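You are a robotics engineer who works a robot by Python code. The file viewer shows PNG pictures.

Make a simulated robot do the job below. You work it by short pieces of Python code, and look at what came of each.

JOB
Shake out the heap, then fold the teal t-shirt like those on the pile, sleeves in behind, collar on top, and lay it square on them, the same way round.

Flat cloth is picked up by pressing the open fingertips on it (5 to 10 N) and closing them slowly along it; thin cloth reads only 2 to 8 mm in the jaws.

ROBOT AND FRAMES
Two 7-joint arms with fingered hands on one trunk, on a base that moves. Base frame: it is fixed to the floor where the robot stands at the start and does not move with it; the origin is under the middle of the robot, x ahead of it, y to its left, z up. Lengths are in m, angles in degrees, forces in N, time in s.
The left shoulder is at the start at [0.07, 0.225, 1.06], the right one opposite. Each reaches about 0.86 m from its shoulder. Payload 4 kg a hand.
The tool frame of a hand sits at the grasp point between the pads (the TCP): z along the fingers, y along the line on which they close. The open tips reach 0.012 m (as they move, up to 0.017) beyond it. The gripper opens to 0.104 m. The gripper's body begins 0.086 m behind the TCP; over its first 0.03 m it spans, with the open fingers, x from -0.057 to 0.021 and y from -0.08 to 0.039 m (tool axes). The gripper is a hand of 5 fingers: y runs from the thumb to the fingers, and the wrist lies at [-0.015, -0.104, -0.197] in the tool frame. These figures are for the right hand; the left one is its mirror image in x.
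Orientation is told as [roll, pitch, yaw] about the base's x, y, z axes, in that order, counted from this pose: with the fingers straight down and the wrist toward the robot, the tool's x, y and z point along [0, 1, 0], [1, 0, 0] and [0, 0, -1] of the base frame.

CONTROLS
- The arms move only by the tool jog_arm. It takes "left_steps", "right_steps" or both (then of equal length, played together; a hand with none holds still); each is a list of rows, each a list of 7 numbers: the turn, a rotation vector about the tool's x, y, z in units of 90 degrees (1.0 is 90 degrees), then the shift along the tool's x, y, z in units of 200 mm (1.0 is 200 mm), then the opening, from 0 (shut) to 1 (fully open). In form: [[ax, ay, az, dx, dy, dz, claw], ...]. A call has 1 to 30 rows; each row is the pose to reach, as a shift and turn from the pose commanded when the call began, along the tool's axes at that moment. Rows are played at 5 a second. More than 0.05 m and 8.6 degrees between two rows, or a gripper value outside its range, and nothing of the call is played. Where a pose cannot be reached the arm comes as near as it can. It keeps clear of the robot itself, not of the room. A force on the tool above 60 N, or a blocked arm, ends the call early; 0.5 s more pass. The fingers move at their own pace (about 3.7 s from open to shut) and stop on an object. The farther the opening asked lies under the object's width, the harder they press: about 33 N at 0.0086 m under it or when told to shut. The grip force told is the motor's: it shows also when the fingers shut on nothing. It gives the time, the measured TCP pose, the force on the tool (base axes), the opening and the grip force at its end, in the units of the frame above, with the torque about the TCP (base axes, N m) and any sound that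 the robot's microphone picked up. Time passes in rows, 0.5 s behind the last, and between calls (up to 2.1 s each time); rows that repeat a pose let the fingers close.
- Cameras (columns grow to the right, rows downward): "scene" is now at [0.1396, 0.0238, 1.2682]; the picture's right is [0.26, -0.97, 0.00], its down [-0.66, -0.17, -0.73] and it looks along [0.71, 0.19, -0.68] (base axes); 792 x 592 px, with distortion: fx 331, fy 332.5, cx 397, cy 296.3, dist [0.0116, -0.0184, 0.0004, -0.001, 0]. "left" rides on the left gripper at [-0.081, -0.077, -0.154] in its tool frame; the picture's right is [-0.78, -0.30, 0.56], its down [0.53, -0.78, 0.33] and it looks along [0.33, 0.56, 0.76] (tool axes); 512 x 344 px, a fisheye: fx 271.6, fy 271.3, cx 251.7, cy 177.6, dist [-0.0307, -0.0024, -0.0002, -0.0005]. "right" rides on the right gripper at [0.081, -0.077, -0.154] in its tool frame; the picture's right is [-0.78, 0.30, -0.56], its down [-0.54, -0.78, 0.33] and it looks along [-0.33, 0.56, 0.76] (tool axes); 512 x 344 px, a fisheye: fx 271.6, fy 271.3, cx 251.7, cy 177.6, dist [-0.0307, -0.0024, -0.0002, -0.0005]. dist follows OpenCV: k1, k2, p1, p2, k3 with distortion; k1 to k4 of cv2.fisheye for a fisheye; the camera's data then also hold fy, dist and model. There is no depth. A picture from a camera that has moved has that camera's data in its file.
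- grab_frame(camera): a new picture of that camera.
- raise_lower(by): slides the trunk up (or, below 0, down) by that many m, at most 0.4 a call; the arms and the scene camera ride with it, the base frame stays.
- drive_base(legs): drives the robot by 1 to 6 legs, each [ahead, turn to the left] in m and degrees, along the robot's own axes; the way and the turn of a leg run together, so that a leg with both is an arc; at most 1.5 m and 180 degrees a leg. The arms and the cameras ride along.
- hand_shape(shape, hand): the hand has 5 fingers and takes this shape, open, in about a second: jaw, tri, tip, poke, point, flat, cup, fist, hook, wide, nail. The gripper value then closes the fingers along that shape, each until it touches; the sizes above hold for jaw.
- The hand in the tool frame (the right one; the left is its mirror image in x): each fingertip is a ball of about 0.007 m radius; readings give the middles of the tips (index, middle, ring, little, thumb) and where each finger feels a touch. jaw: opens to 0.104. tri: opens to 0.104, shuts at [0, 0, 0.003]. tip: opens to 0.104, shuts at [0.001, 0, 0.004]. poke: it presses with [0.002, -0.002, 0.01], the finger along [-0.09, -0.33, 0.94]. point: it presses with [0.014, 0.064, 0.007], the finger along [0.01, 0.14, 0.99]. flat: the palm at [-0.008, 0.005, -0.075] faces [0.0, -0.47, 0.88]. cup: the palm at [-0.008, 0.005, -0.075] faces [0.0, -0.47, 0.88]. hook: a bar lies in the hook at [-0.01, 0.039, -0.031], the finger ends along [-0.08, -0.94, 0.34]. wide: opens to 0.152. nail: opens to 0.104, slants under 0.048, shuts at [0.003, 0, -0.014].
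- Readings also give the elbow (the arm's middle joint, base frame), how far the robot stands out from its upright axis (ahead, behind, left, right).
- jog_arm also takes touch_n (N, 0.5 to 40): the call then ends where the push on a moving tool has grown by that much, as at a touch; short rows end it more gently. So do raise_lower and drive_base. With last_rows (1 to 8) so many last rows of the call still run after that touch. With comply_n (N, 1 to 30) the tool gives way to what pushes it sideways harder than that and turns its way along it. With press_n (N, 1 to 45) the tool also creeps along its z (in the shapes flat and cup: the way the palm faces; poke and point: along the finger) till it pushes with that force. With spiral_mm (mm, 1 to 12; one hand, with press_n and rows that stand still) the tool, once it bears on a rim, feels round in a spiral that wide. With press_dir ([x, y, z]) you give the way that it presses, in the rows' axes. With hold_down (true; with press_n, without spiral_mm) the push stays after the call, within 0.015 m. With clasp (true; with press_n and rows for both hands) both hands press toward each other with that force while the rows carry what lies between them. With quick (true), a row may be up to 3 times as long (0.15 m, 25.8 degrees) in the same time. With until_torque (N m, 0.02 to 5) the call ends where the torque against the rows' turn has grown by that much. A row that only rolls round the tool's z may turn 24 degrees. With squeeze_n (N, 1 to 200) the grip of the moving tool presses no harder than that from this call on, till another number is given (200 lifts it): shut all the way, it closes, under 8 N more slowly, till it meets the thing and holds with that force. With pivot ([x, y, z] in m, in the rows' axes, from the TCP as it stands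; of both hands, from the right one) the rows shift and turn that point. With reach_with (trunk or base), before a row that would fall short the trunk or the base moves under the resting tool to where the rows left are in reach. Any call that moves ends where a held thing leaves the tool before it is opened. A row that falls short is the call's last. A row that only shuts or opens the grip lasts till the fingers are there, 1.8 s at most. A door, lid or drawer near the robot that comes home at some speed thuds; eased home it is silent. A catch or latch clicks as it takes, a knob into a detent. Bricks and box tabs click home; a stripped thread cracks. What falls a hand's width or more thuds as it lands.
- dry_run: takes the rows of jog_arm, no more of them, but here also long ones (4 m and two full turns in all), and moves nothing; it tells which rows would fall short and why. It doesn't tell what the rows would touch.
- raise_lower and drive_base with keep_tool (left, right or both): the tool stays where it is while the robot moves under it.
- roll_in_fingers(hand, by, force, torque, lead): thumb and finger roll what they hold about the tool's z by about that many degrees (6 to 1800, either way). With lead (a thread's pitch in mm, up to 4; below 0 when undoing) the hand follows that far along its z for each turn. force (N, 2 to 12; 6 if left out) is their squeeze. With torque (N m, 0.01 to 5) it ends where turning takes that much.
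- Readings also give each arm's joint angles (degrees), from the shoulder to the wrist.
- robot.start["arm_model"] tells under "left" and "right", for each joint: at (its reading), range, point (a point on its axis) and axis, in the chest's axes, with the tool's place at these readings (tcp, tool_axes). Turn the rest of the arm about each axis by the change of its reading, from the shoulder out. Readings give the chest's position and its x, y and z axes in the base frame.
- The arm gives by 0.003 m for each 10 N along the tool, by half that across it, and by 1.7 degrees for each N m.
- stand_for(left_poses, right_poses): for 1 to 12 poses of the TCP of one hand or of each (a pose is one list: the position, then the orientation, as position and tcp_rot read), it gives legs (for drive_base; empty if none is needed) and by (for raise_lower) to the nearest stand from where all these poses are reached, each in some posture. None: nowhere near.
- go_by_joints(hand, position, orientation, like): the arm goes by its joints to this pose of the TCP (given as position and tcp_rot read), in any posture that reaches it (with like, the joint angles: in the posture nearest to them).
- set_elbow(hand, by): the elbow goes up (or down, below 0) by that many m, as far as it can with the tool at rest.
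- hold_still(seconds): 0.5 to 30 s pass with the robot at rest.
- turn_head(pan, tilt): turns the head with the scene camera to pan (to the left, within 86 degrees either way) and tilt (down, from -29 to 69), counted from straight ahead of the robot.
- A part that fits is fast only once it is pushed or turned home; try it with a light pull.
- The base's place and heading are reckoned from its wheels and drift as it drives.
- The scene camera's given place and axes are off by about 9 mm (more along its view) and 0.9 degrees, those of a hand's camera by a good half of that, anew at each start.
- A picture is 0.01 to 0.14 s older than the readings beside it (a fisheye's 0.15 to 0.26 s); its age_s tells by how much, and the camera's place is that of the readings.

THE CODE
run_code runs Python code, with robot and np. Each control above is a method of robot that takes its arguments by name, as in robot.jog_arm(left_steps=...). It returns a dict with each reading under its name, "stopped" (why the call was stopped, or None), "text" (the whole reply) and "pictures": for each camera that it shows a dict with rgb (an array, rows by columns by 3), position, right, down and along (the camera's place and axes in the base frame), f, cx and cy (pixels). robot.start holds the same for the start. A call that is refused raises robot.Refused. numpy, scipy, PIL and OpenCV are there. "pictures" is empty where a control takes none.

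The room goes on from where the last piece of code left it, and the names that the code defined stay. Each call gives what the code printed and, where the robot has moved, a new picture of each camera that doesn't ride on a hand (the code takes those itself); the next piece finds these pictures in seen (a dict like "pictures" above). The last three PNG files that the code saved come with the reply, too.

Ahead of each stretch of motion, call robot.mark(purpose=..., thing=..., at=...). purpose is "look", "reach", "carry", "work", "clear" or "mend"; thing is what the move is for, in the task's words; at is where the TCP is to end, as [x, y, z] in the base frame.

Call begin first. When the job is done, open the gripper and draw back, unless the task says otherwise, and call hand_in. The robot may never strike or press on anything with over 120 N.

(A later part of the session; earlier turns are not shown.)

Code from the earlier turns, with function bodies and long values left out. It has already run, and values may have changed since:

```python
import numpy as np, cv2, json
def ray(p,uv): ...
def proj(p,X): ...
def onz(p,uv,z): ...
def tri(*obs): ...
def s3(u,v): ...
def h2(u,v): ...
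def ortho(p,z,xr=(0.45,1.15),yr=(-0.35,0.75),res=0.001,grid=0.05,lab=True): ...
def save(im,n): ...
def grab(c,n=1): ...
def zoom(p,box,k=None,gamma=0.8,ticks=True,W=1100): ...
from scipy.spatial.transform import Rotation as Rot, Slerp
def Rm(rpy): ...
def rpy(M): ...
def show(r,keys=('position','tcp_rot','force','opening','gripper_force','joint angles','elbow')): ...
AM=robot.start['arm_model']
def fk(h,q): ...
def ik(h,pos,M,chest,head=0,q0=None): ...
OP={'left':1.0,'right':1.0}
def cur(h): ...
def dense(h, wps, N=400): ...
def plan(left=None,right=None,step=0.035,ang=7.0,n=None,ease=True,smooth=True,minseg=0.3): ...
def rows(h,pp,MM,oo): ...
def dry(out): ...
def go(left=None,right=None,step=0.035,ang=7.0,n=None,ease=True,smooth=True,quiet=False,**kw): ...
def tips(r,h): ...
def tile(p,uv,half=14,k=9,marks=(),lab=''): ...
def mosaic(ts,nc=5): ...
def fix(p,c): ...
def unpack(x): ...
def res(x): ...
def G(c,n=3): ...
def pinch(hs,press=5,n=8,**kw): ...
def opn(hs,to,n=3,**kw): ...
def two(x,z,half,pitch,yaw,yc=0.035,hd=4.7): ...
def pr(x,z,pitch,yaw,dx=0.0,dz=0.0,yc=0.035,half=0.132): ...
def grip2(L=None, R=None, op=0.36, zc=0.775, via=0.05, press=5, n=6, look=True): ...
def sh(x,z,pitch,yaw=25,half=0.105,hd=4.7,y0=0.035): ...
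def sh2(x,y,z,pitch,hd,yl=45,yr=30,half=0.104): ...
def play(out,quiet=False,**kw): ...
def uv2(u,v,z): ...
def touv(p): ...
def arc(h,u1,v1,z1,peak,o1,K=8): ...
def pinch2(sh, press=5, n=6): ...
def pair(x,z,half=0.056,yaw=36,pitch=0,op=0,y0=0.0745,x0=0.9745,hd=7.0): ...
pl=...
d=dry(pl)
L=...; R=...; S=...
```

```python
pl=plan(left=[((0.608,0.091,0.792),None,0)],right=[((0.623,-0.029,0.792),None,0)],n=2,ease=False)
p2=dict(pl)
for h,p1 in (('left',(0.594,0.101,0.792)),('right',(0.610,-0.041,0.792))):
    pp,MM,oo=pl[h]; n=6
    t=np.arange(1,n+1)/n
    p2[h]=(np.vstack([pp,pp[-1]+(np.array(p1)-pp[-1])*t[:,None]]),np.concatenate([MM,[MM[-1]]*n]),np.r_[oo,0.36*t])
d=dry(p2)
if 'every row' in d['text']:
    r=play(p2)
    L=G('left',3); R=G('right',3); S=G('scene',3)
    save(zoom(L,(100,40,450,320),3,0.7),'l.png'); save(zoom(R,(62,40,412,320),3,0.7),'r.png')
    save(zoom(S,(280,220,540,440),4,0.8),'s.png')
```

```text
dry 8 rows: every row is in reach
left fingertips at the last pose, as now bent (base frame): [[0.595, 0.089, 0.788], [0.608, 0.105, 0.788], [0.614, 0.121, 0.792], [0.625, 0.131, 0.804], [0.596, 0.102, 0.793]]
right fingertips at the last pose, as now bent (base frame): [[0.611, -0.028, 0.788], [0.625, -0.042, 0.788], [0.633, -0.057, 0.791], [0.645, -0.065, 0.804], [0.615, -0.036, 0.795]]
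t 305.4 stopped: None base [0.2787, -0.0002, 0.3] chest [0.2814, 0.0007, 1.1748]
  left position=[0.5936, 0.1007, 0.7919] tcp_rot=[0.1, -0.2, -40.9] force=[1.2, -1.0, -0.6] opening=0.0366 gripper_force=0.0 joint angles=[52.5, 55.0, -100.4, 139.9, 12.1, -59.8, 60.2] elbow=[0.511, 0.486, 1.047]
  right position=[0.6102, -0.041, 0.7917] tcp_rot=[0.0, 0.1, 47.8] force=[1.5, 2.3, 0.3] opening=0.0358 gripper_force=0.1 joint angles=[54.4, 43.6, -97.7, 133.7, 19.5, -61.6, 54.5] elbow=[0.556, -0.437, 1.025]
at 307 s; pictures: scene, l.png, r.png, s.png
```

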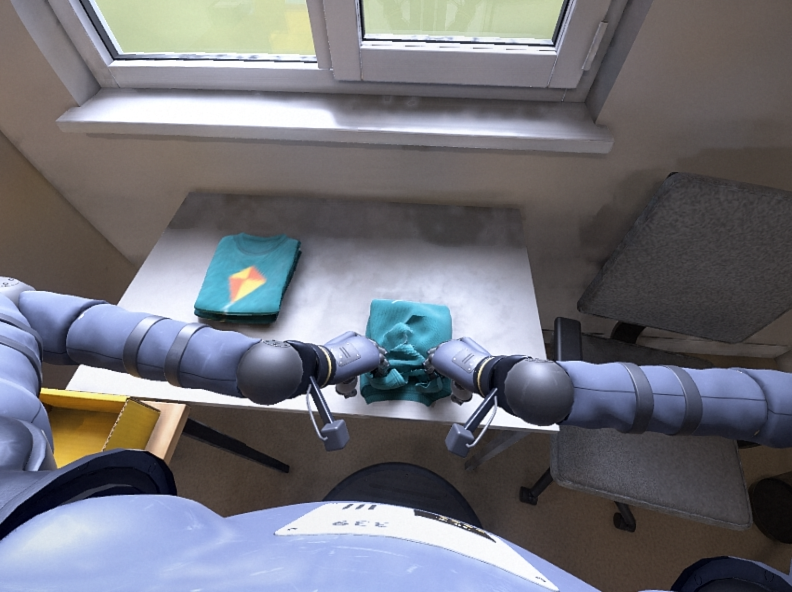

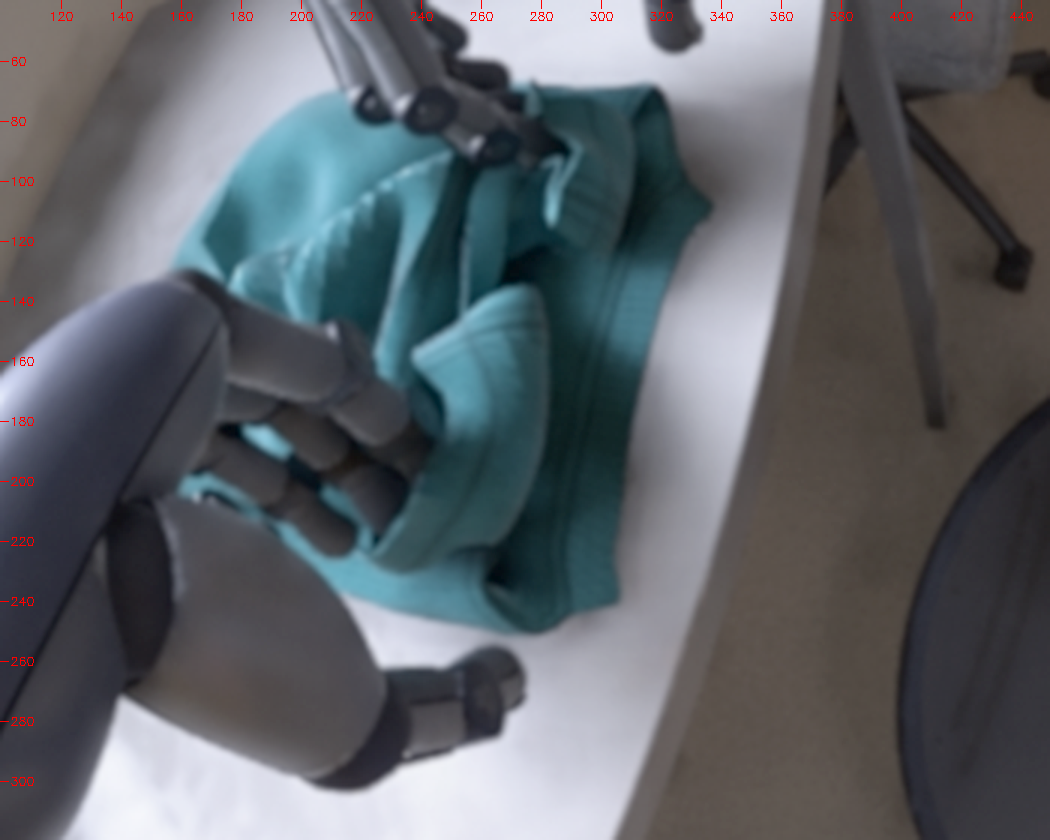

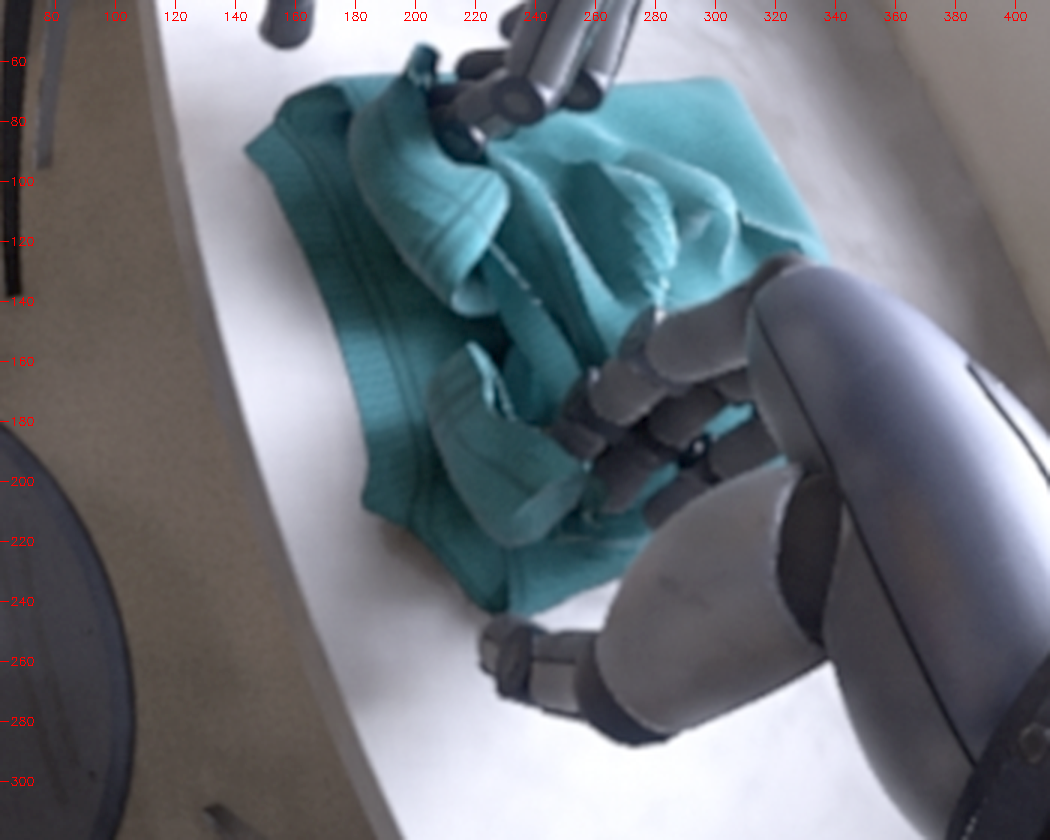

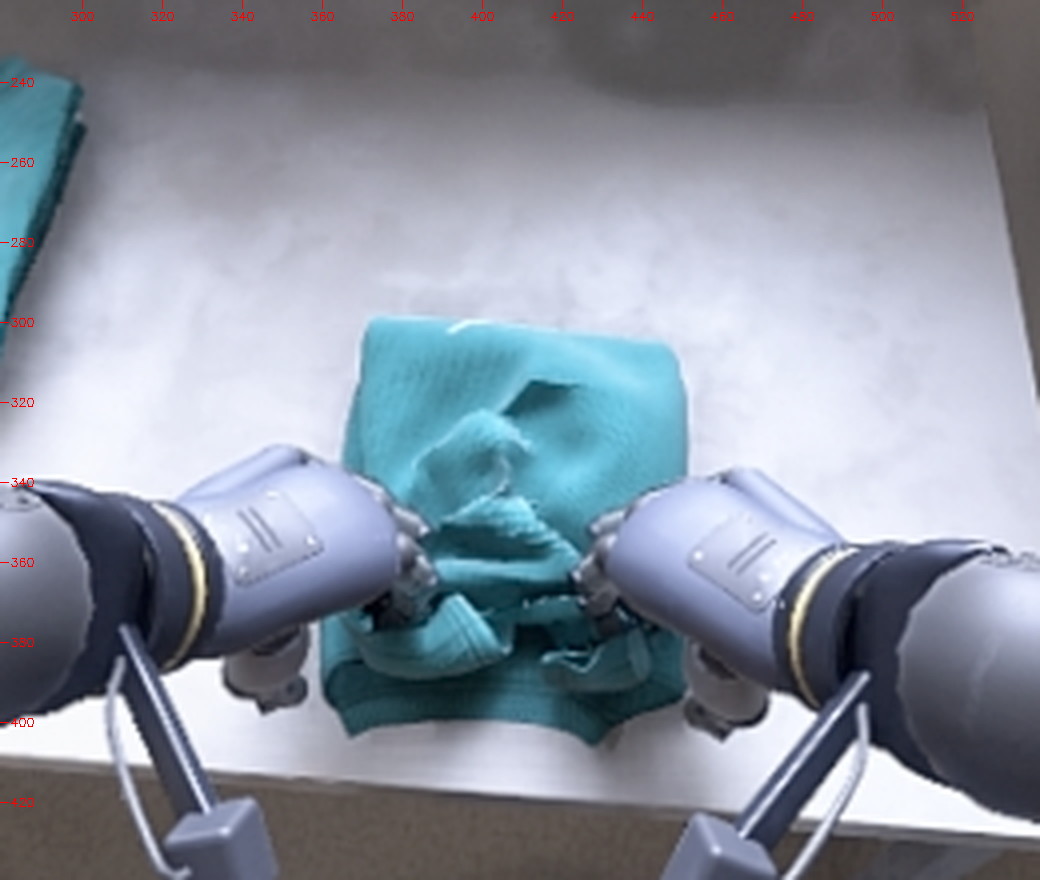

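```python
print(AM['left']['range'])
def Ry(deg,yaw,hd=7.0):
    ax=np.array([-np.sin(np.radians(hd)),np.cos(np.radians(hd)),0])
    return rpy(Rot.from_rotvec(ax*np.radians(deg)).as_matrix()@Rm((0,0,yaw)))
print(Ry(8,-41),Ry(8,48))
pl=plan(left=[((0.563,0.102,0.792),Ry(9,-41),0.36)],right=[((0.580,-0.048,0.792),Ry(9,48),0.36)],n=5)
d=dry(pl)
if 'every row' in d['text']:
    robot.mark(purpose='work',thing='smooth the hem of the teal t-shirt',at=[0.563,0.102,0.792])
    r=play(pl)
    L=G('left',3); R=G('right',3); S=G('scene',3)
    save(zoom(L,(100,40,450,320),3,0.7),'l.png'); save(zoom(R,(62,40,412,320),3,0.7),'r.png')
    save(zoom(S,(280,220,540,440),4,0.8),'s.png')
```

```text
[[-66.0, 170.0], [-23.0, 147.0], [-147.0, 147.0], [2.0, 144.0], [-164.0, 164.0], [-115.0, 115.0], [-172.0, 172.0]]
[ -5.96247971   5.34341071 -41.27848326] [ 5.2679529   6.02919877 48.27762279]
dry 5 rows: every row is in reach
left fingertips at the last pose, as now bent (base frame): [[0.578, 0.08, 0.786], [0.589, 0.093, 0.784], [0.601, 0.106, 0.786], [0.613, 0.116, 0.796], [0.542, 0.12, 0.792]]
right fingertips at the last pose, as now bent (base frame): [[0.592, -0.025, 0.786], [0.604, -0.036, 0.784], [0.618, -0.047, 0.786], [0.631, -0.055, 0.796], [0.562, -0.067, 0.792]]
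t 311.9 stopped: None base [0.2787, -0.0002, 0.3] chest [0.2814, 0.0008, 1.1748]
  left position=[0.5631, 0.1021, 0.7921] tcp_rot=[-6.7, 5.7, -41.4] force=[3.8, -0.2, -0.8] opening=0.0368 gripper_force=0.1 joint angles=[53.8, 56.5, -100.5, 140.9, 22.7, -57.7, 58.9] elbow=[0.508, 0.491, 1.055]
  right position=[0.5789, -0.0479, 0.7915] tcp_rot=[5.9, 6.9, 48.3] force=[1.5, 0.6, 1.1] opening=0.036 gripper_force=0.0 joint angles=[55.5, 44.4, -97.5, 135.0, 30.1, -62.1, 53.5] elbow=[0.557, -0.44, 1.031]
at 312 s; pictures: scene, l.png, r.png, s.png
```

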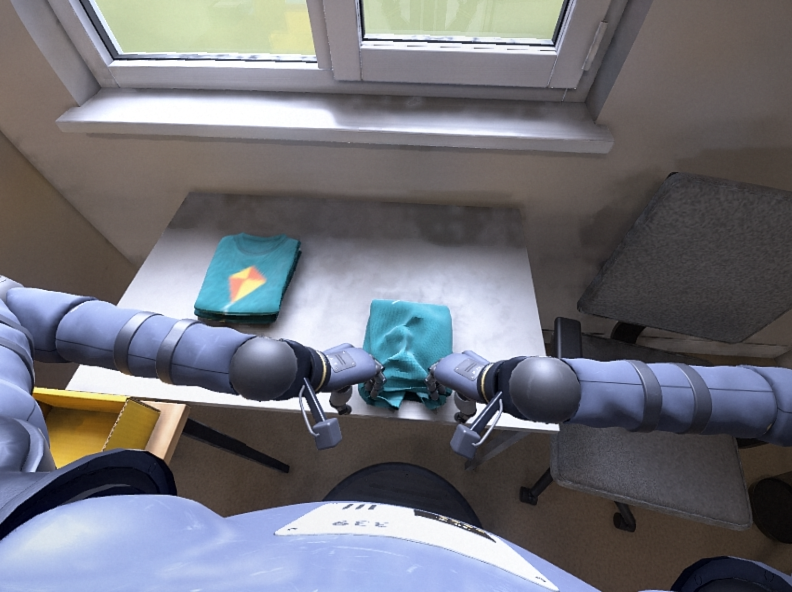

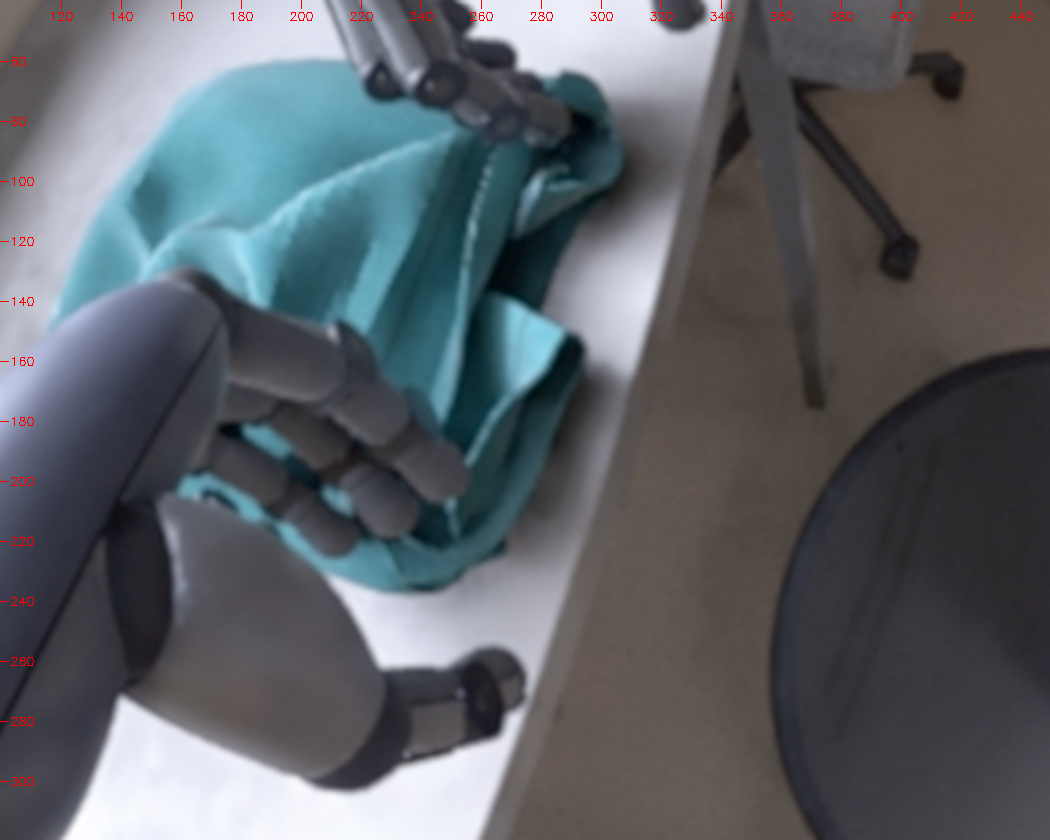

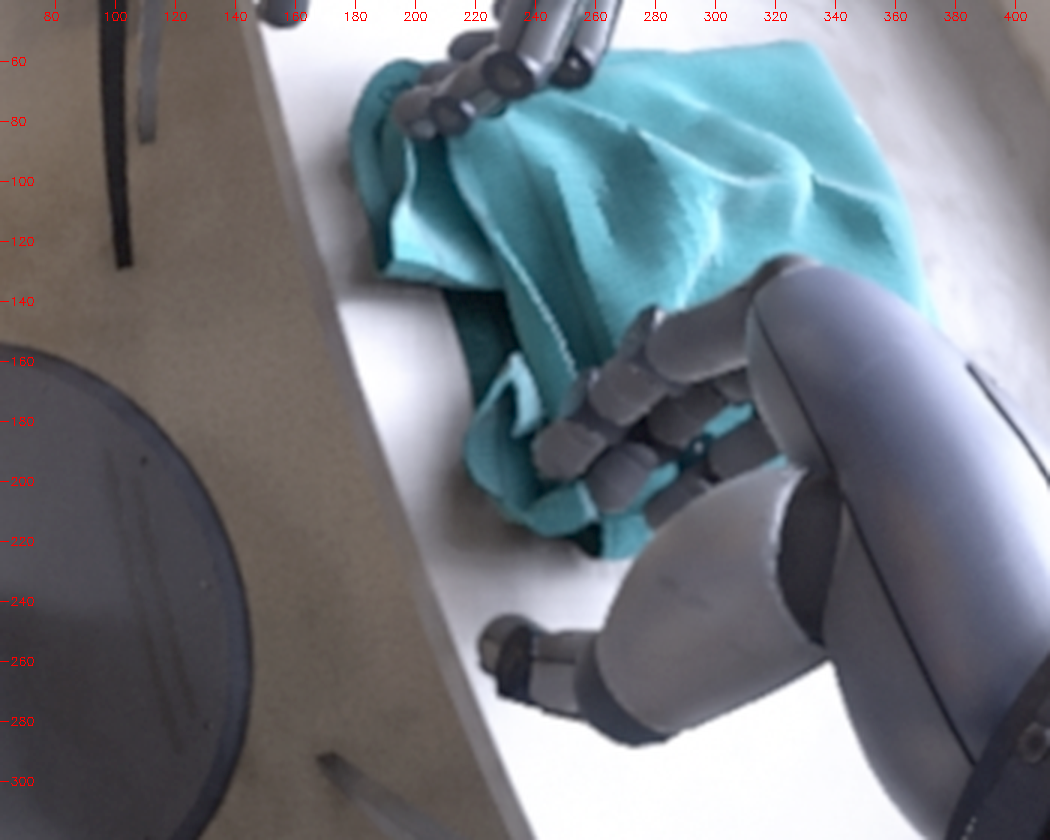

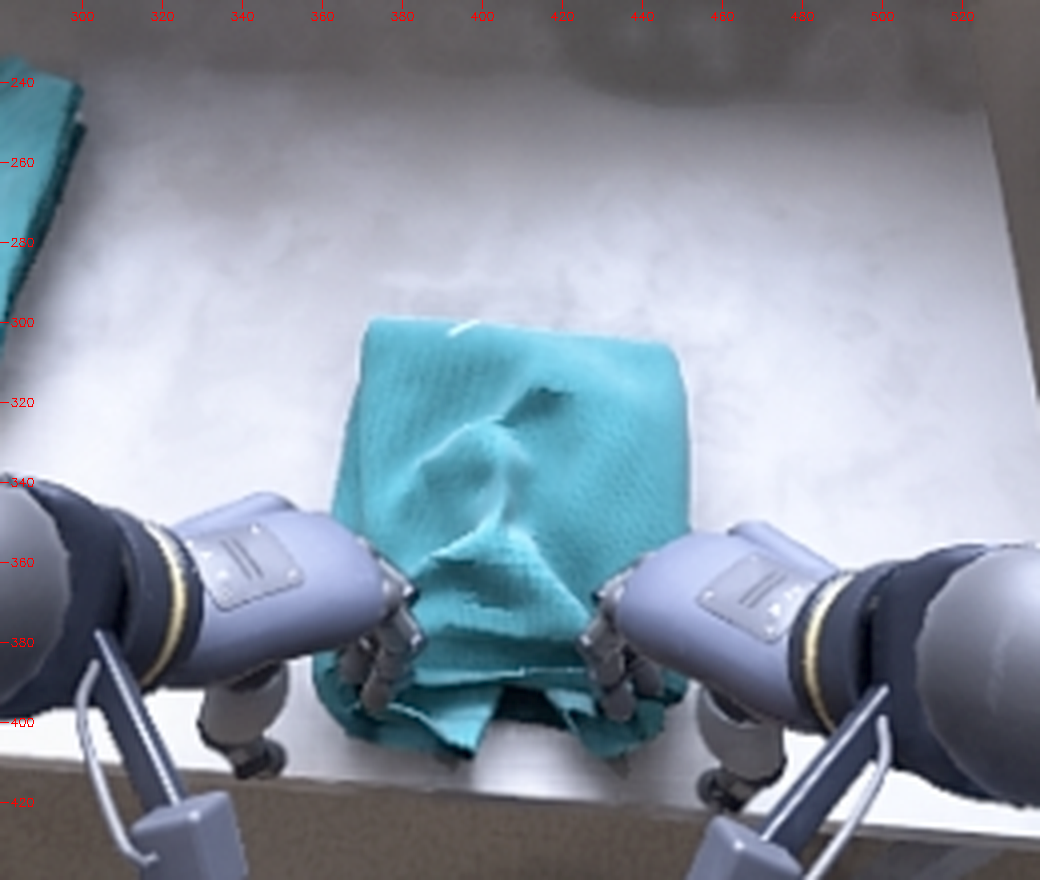

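```python
save(np.hstack([ortho(L,0.772,(0.52,0.82),(-0.1,0.18),0.00045,0.02),ortho(R,0.772,(0.52,0.82),(-0.1,0.18),0.00045,0.02),ortho(S,0.772,(0.52,0.82),(-0.1,0.18),0.00045,0.02)]),'o.png')
save(np.vstack([zoom(L,(0,0,512,344),2,0.6),zoom(R,(0,0,512,344),2,0.6)]),'h.png')
save(zoom(S,(130,380,650,592),3,0.5),'s.png')
for n,uv,z in (('side leg foot',(289,469),0),('table leg foot',(468,466),0),('caster',(527,500),0.0),('base front',(400,463),0.25),('base front',(400,463),0.15)):
    print(n,np.round(onz(S,uv,z),3))
```

```text
side leg foot [0.485 0.429 0.   ]
table leg foot [ 0.606 -0.218  0.   ]
caster [ 0.533 -0.428  0.   ]
base front [0.543 0.027 0.25 ]
base front [0.555 0.028 0.15 ]
at 312 s; pictures: o.png, h.png, s.png
```

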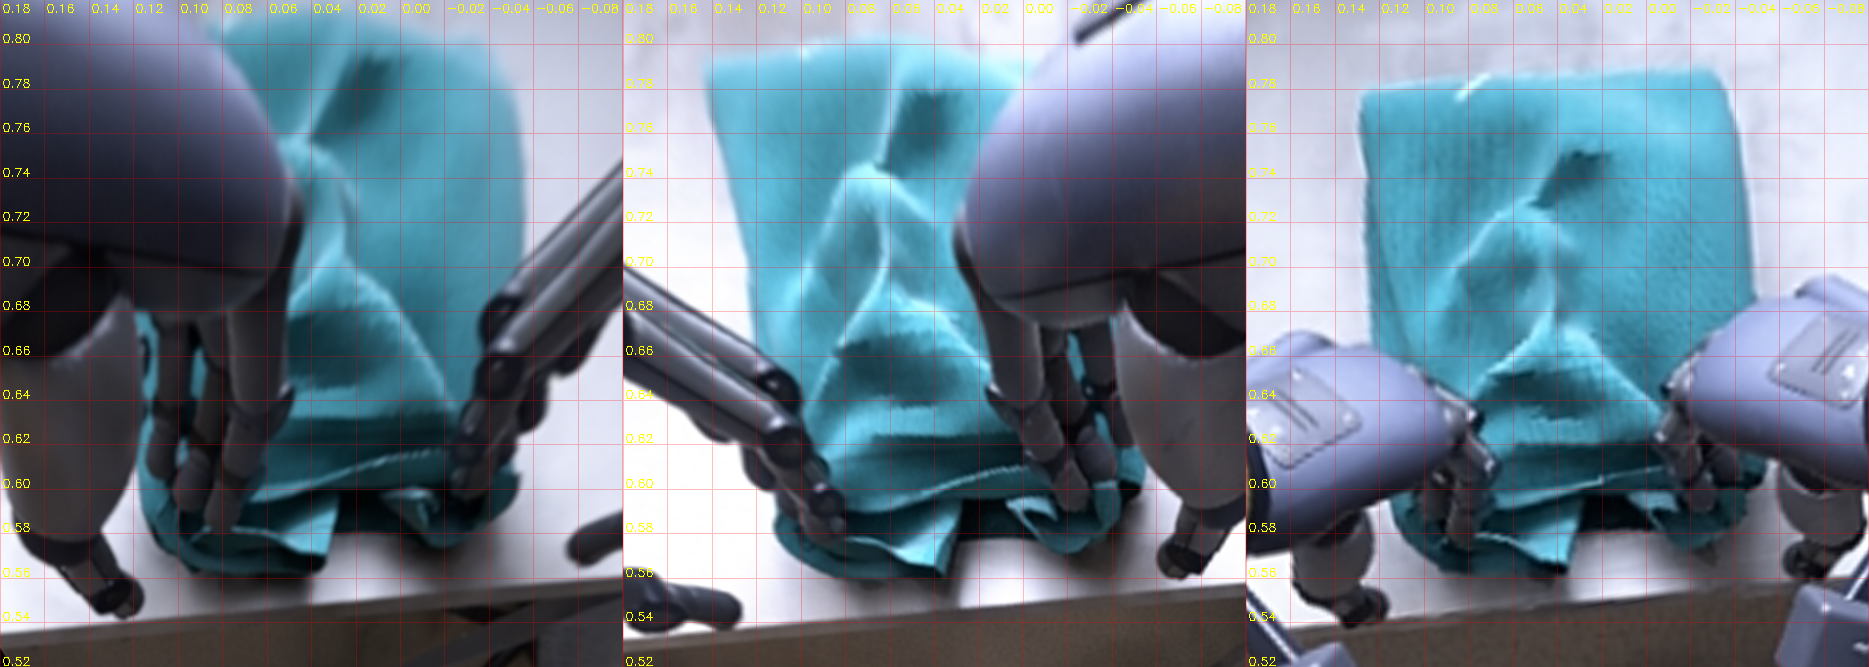

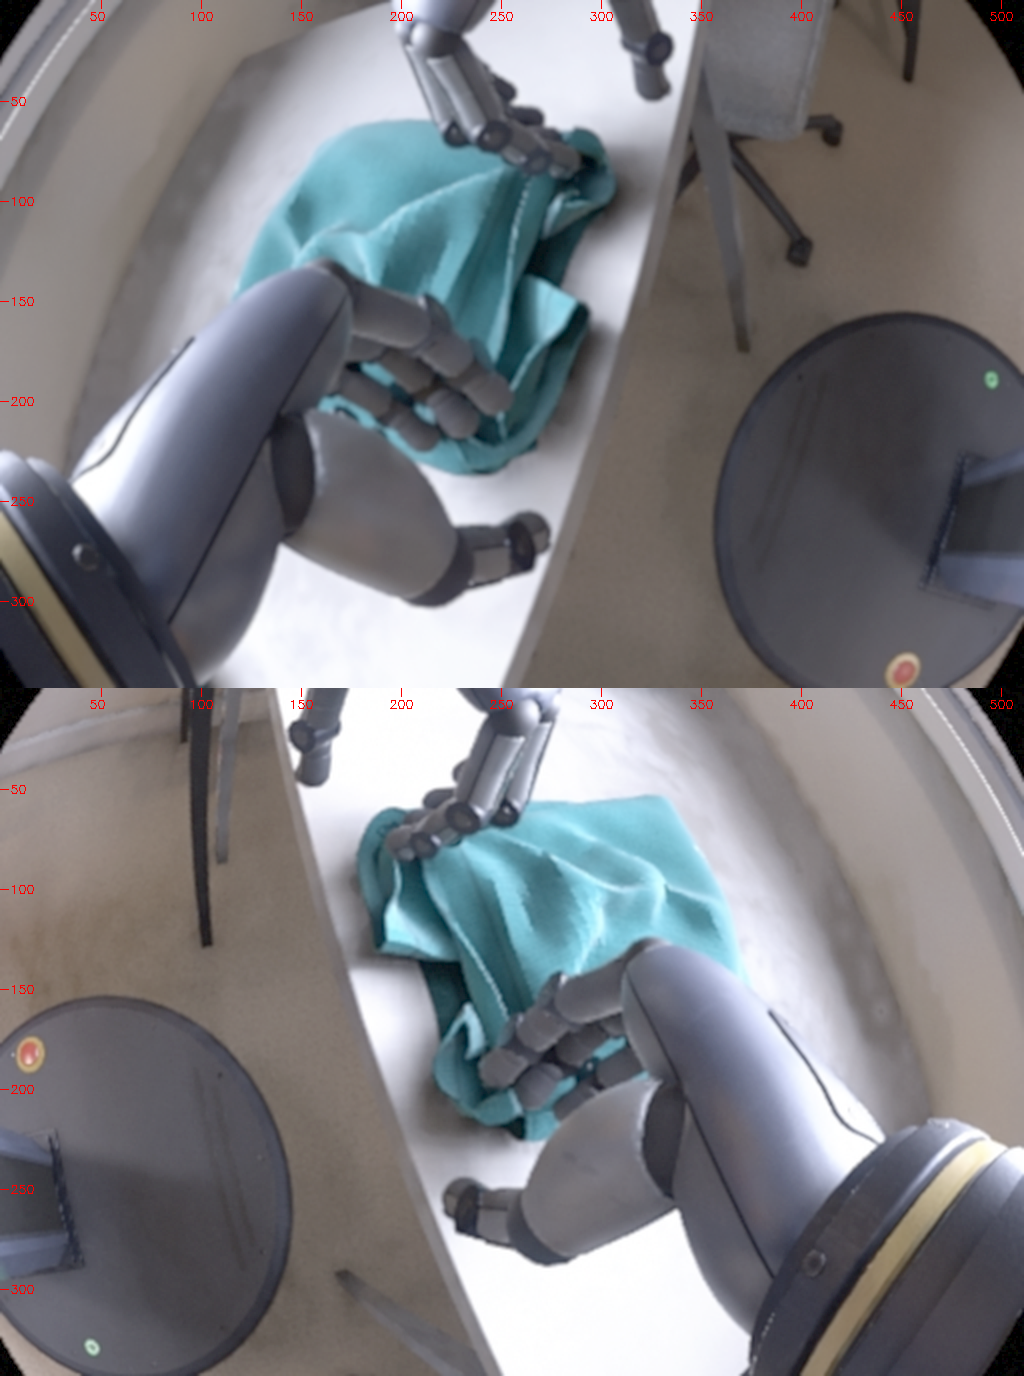

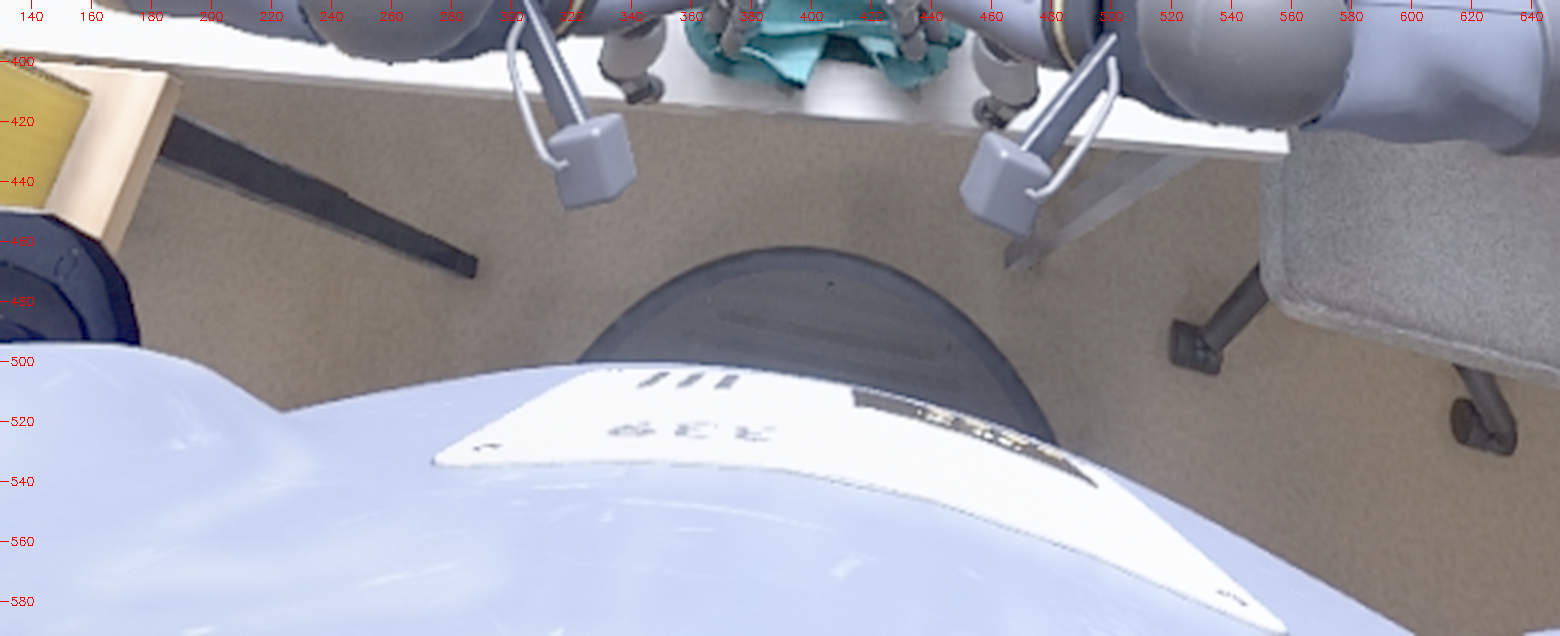

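```python
pl=plan(left=[((0.578,0.104,0.806),(-3,2,-48),0.34),((0.589,0.1055,0.802),(0,-2,-52),0.34),((0.589,0.1055,0.787),(0,-5,-52),0.34)],
        right=[((0.592,-0.045,0.806),(3,2,48),0.36),((0.6025,-0.040,0.802),(0,-2,48),0.36),((0.6025,-0.040,0.787),(0,-5,48),0.36)],step=0.012)
d=dry(pl)
if 'every row' in d['text']:
    robot.mark(purpose='reach',thing='shoulders and hem of the folded teal t-shirt',at=[0.589,0.1055,0.775])
    r=play(pl,quiet=True)
    r=go(left=[((0.589,0.1055,0.765),None,0.34)],right=[((0.6025,-0.040,0.765),None,0.36)],step=0.006,ease=False,touch_n=6,quiet=True)
    r=robot.jog_arm(left_steps=[[0,0,0,0,0,0,0.34]]*2,right_steps=[[0,0,0,0,0,0,0.36]]*2,press_n=6); show(r)
    L=G('left',3); R=G('right',3); S=G('scene',3)
    save(zoom(L,(100,40,450,320),3,0.7),'l.png'); save(zoom(R,(62,40,412,320),3,0.7),'r.png')
    save(zoom(S,(280,220,540,440),4,0.8),'s.png')
```

```text
dry 5 rows: every row is in reach
left fingertips at the last pose, as now bent (base frame): [[0.6, 0.081, 0.785], [0.614, 0.092, 0.785], [0.627, 0.102, 0.789], [0.639, 0.11, 0.801], [0.573, 0.127, 0.782]]
right fingertips at the last pose, as now bent (base frame): [[0.616, -0.016, 0.786], [0.629, -0.028, 0.786], [0.642, -0.039, 0.79], [0.653, -0.048, 0.802], [0.586, -0.059, 0.782]]
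t 316.0 stopped: None base [0.2787, -0.0002, 0.3] chest [0.2806, 0.0007, 1.1745]
  left position=[0.5894, 0.1049, 0.7776] tcp_rot=[0.1, -5.3, -52.1] force=[0.8, 1.6, 4.8] opening=0.0356 gripper_force=0.1 joint angles=[49.8, 60.6, -101.0, 136.6, 9.6, -42.6, 49.7] elbow=[0.484, 0.504, 1.056]
  right position=[0.6034, -0.0394, 0.7779] tcp_rot=[-0.3, -5.7, 48.1] force=[1.0, 0.1, 4.7] opening=0.0362 gripper_force=0.1 joint angles=[48.2, 46.1, -98.2, 133.6, 7.3, -56.3, 56.8] elbow=[0.5319, -0.448, 1.011]
at 316 s; pictures: scene, l.png, r.png, s.png
```

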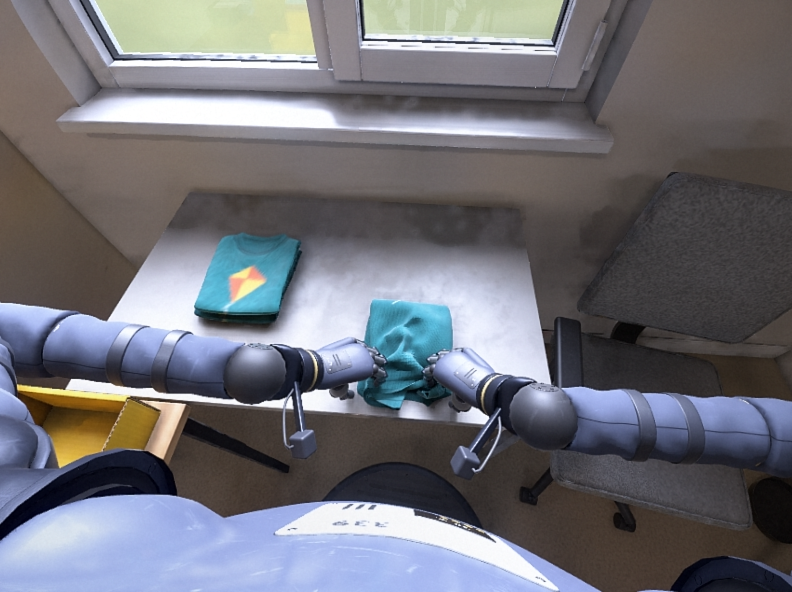

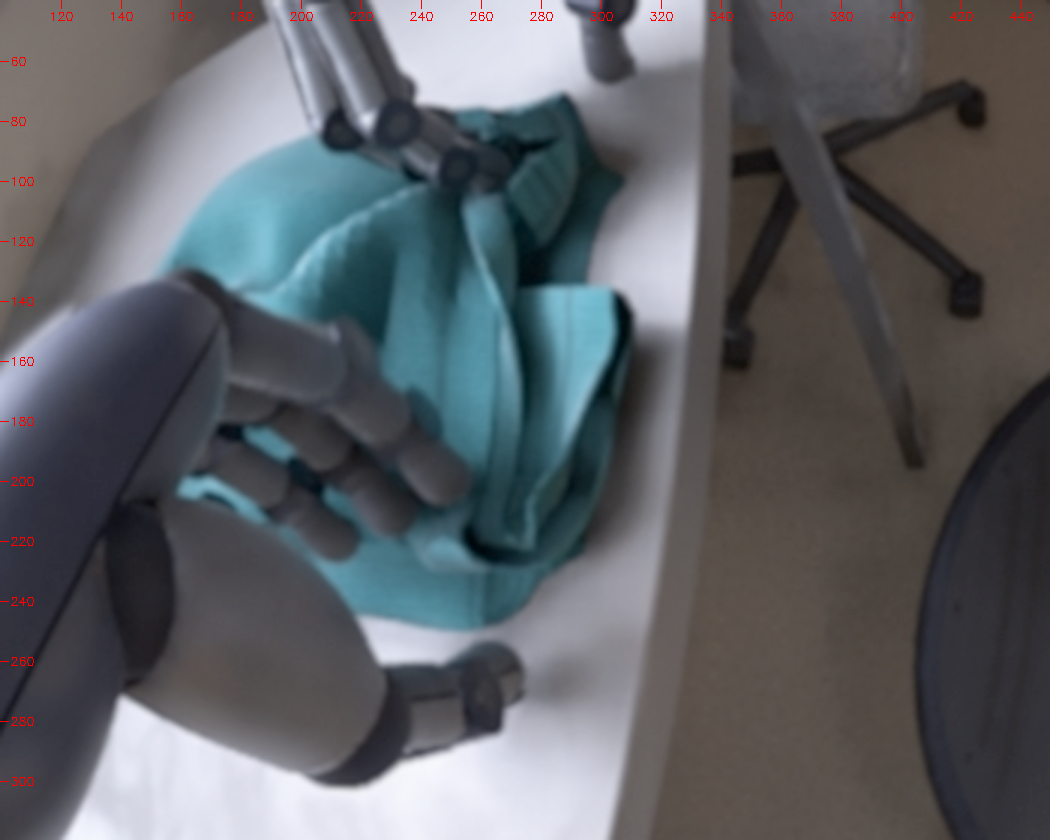

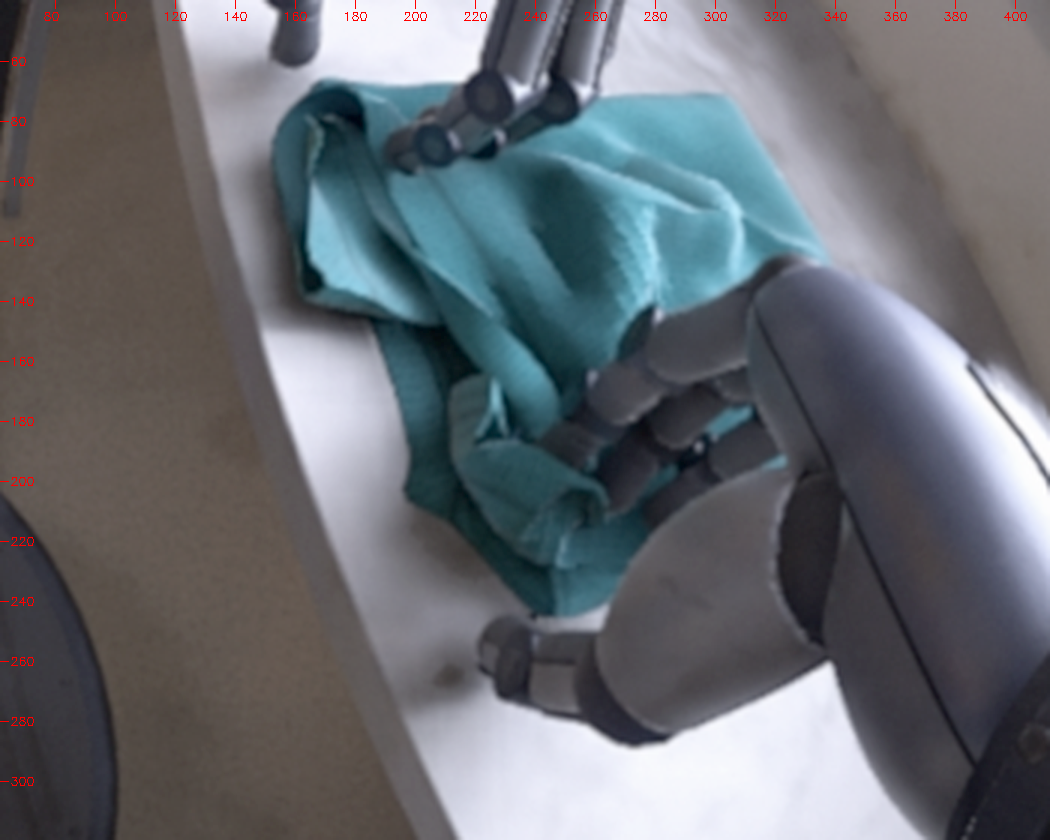

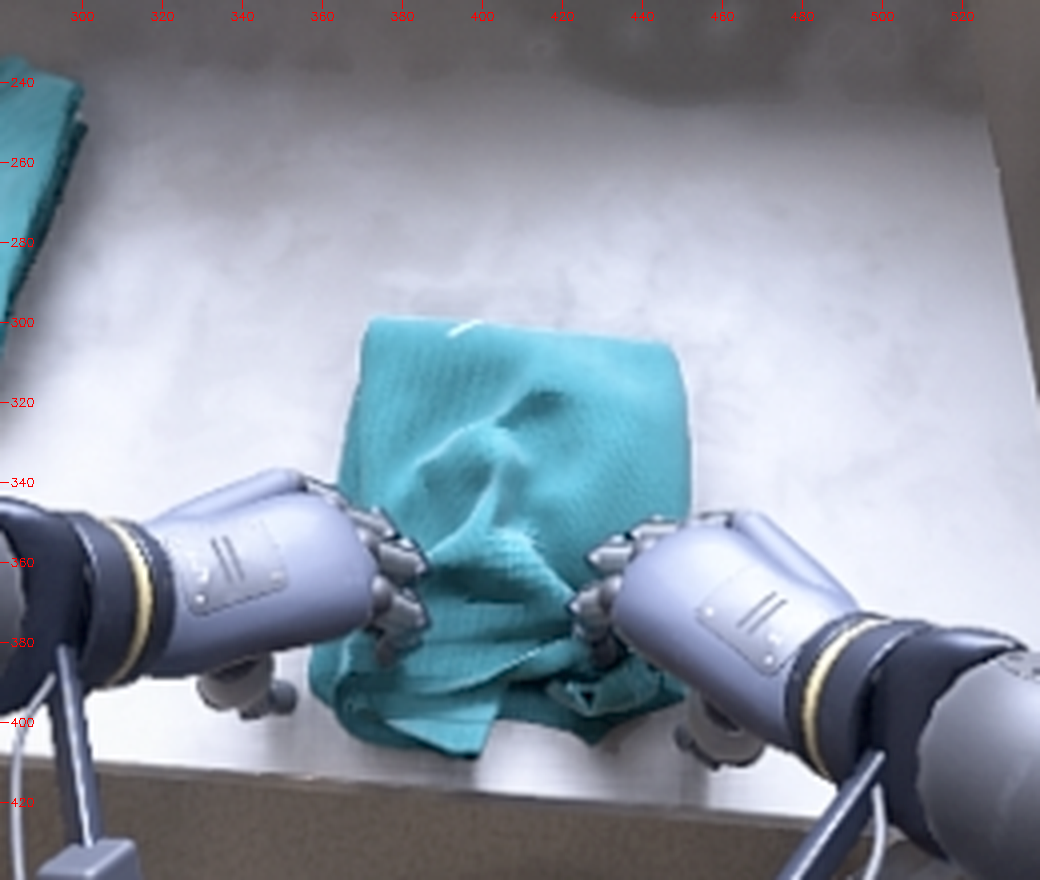

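```python
def dpitch(h,deg):
    p,M=cur(h)[:2]; a=rpy(M); M2=Rm((a[0],a[1]+deg,a[2]))
    return list(Rot.from_matrix(M.T@M2).as_rotvec()/(np.pi/2))
r=robot.jog_arm(left_steps=[dpitch('left',-3)+[0,0,0,0.34]]*3,right_steps=[dpitch('right',-3)+[0,0,0,0.36]]*3,press_n=8); show(r)
print(r['left_fingertips'],r['right_fingertips'])
print(r['text'][:1500])
```

```text
t 317.5 stopped: None base [0.2787, -0.0002, 0.3] chest [0.2801, 0.0007, 1.1746]
  left position=[0.5888, 0.1046, 0.7759] tcp_rot=[0.1, -8.0, -52.2] force=[1.0, 1.7, 8.1] opening=0.035 gripper_force=0.0 joint angles=[47.0, 61.9, -100.0, 136.1, 4.7, -39.5, 51.5] elbow=[0.474, 0.508, 1.054]
  right position=[0.6023, -0.0396, 0.7765] tcp_rot=[-0.1, -8.4, 48.2] force=[1.5, 0.0, 7.6] opening=0.0378 gripper_force=0.1 joint angles=[45.9, 47.6, -97.9, 133.6, 2.7, -53.4, 58.0] elbow=[0.521, -0.454, 1.008]
  left_touch [None, None, None, None, [-0.004, -0.0288, 0.0118]]
  right_touch [None, None, None, None, [0.004, -0.0299, 0.0116]]
[[-0.005, 0.0246, 0.0036], [0.0112, 0.0247, 0.0046], [0.0272, 0.0255, -0.0002], [0.0417, 0.0276, -0.0116], [0.0004, -0.0263, 0.0034]] [[0.004, 0.0256, 0.0045], [-0.0109, 0.0257, 0.0043], [-0.0274, 0.0255, -0.0001], [-0.0431, 0.028, -0.0119], [-0.0008, -0.0269, 0.0028]]
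time: 317.5
left_position: [0.5888, 0.1046, 0.7759]
left_tcp_rot: [0.1, -8.0, -52.2]
left_force: [1.0, 1.7, 8.1]
left_mean force: [1.01, 1.29, 6.38]
left_ft_torque: [0.01, 0.1, 0.01]
left_opening: 0.035
left_gripper_force: 0.0
left_shape: jaw
left_fingertips: [[-0.005, 0.0246, 0.0036], [0.0112, 0.0247, 0.0046], [0.0272, 0.0255, -0.0002], [0.0417, 0.0276, -0.0116], [0.0004, -0.0263, 0.0034]]
left_touch: [-, -, -, -, [-0.004, -0.0288, 0.0118]]
left_joint angles: [47.0, 61.9, -100.0, 136.1, 4.7, -39.5, 51.5]
left_elbow: [0.474, 0.508, 1.054]
right_position: [0.6023, -0.0396, 0.7765]
right_tcp_rot: [-0.1, -8.4, 48.2]
right_force: [1.5, 0.0, 7.6]
right_mean force: [1.78, -0.25, 6.76]
right_ft_torque: [-0.01, 0.06, 0.17]
right_opening: 0.0378
right_gripper_force: 0.1
right_shape: jaw
right_fingertips: [[0.004, 0.0256, 0.0045], [-0.0109, 0.0257, 0.0043], [-0.0274, 0.0255, -0.0001], [-0.0431, 0.028, -0.0119], [-0.0008, -0.0269, 0.0028]]
right_touch: [-, -, -, -, [0.004, -0.0299, 0.0116]]
right_joint angles: [45.9, 47.6, -97.9, 133.6, 2.7, -53.4, 58.0]
right_elbow: [0.521, -0.454, 1.008]
left joints allow a turn about the tool's z of: [40.0, -120.0]
right joints allow a turn about the tool's z of: [110.0, -60.0]
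trunk travel left (down, up): [-0.67, 0.27]
robot x, y, heading: [0.2787, -0.0002, 0.3]
stands out: [0.39, 0.27, 0.57, 0.52]
chest position: [0.2801, 0.0007, 1.1746]
chest axes: [[1.0, 0.0027, 0.0011], [-0.0027, 1.0, 0.0], [-0.0011, 0.0, 1.0]]
head pan, tilt: [9.9, 56.0]
at 318 s; pictures: scene
```

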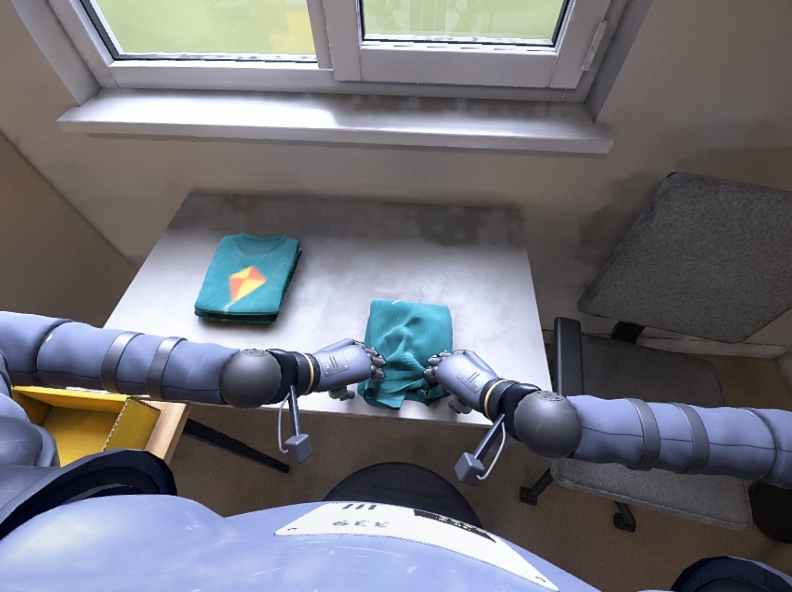

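```python
n=7
a={}
for h,s in (('left',0.015),('right',0.015)):
    a[h+'_steps']=[[0,0,0,0,s*min(1,(i+1)/n)/0.2,0.0035*min(1,(i+1)/n)/0.2,float(OP[h]*max(0,1-(i+1)/n))] for i in range(n+1)]
print(OP)
r=robot.jog_arm(**a,press_n=7); OP['left']=OP['right']=0.; show(r)
L=G('left',3); R=G('right',3); S=G('scene',3)
save(zoom(L,(100,40,450,320),3,0.7),'l.png'); save(zoom(R,(62,40,412,320),3,0.7),'r.png')
save(zoom(S,(280,220,540,440),4,0.8),'s.png')
```

```text
{'left': 0.34, 'right': 0.36}
t 319.6 stopped: None base [0.2788, -0.0002, 0.3] chest [0.2806, 0.0011, 1.1745]
  left position=[0.5985, 0.0928, 0.7758] tcp_rot=[0.0, -7.9, -52.3] force=[0.4, 2.9, 6.6] opening=0.0062 gripper_force=32.6 joint angles=[48.1, 58.9, -99.5, 134.8, 6.8, -41.0, 51.1] elbow=[0.487, 0.499, 1.047]
  right position=[0.6134, -0.0274, 0.7764] tcp_rot=[-0.3, -8.5, 48.3] force=[2.7, 2.3, 7.5] opening=0.0178 gripper_force=32.5 joint angles=[46.8, 45.0, -97.2, 131.6, 4.5, -53.9, 57.5] elbow=[0.531, -0.443, 1.004]
at 320 s; pictures: scene, l.png, r.png, s.png
```

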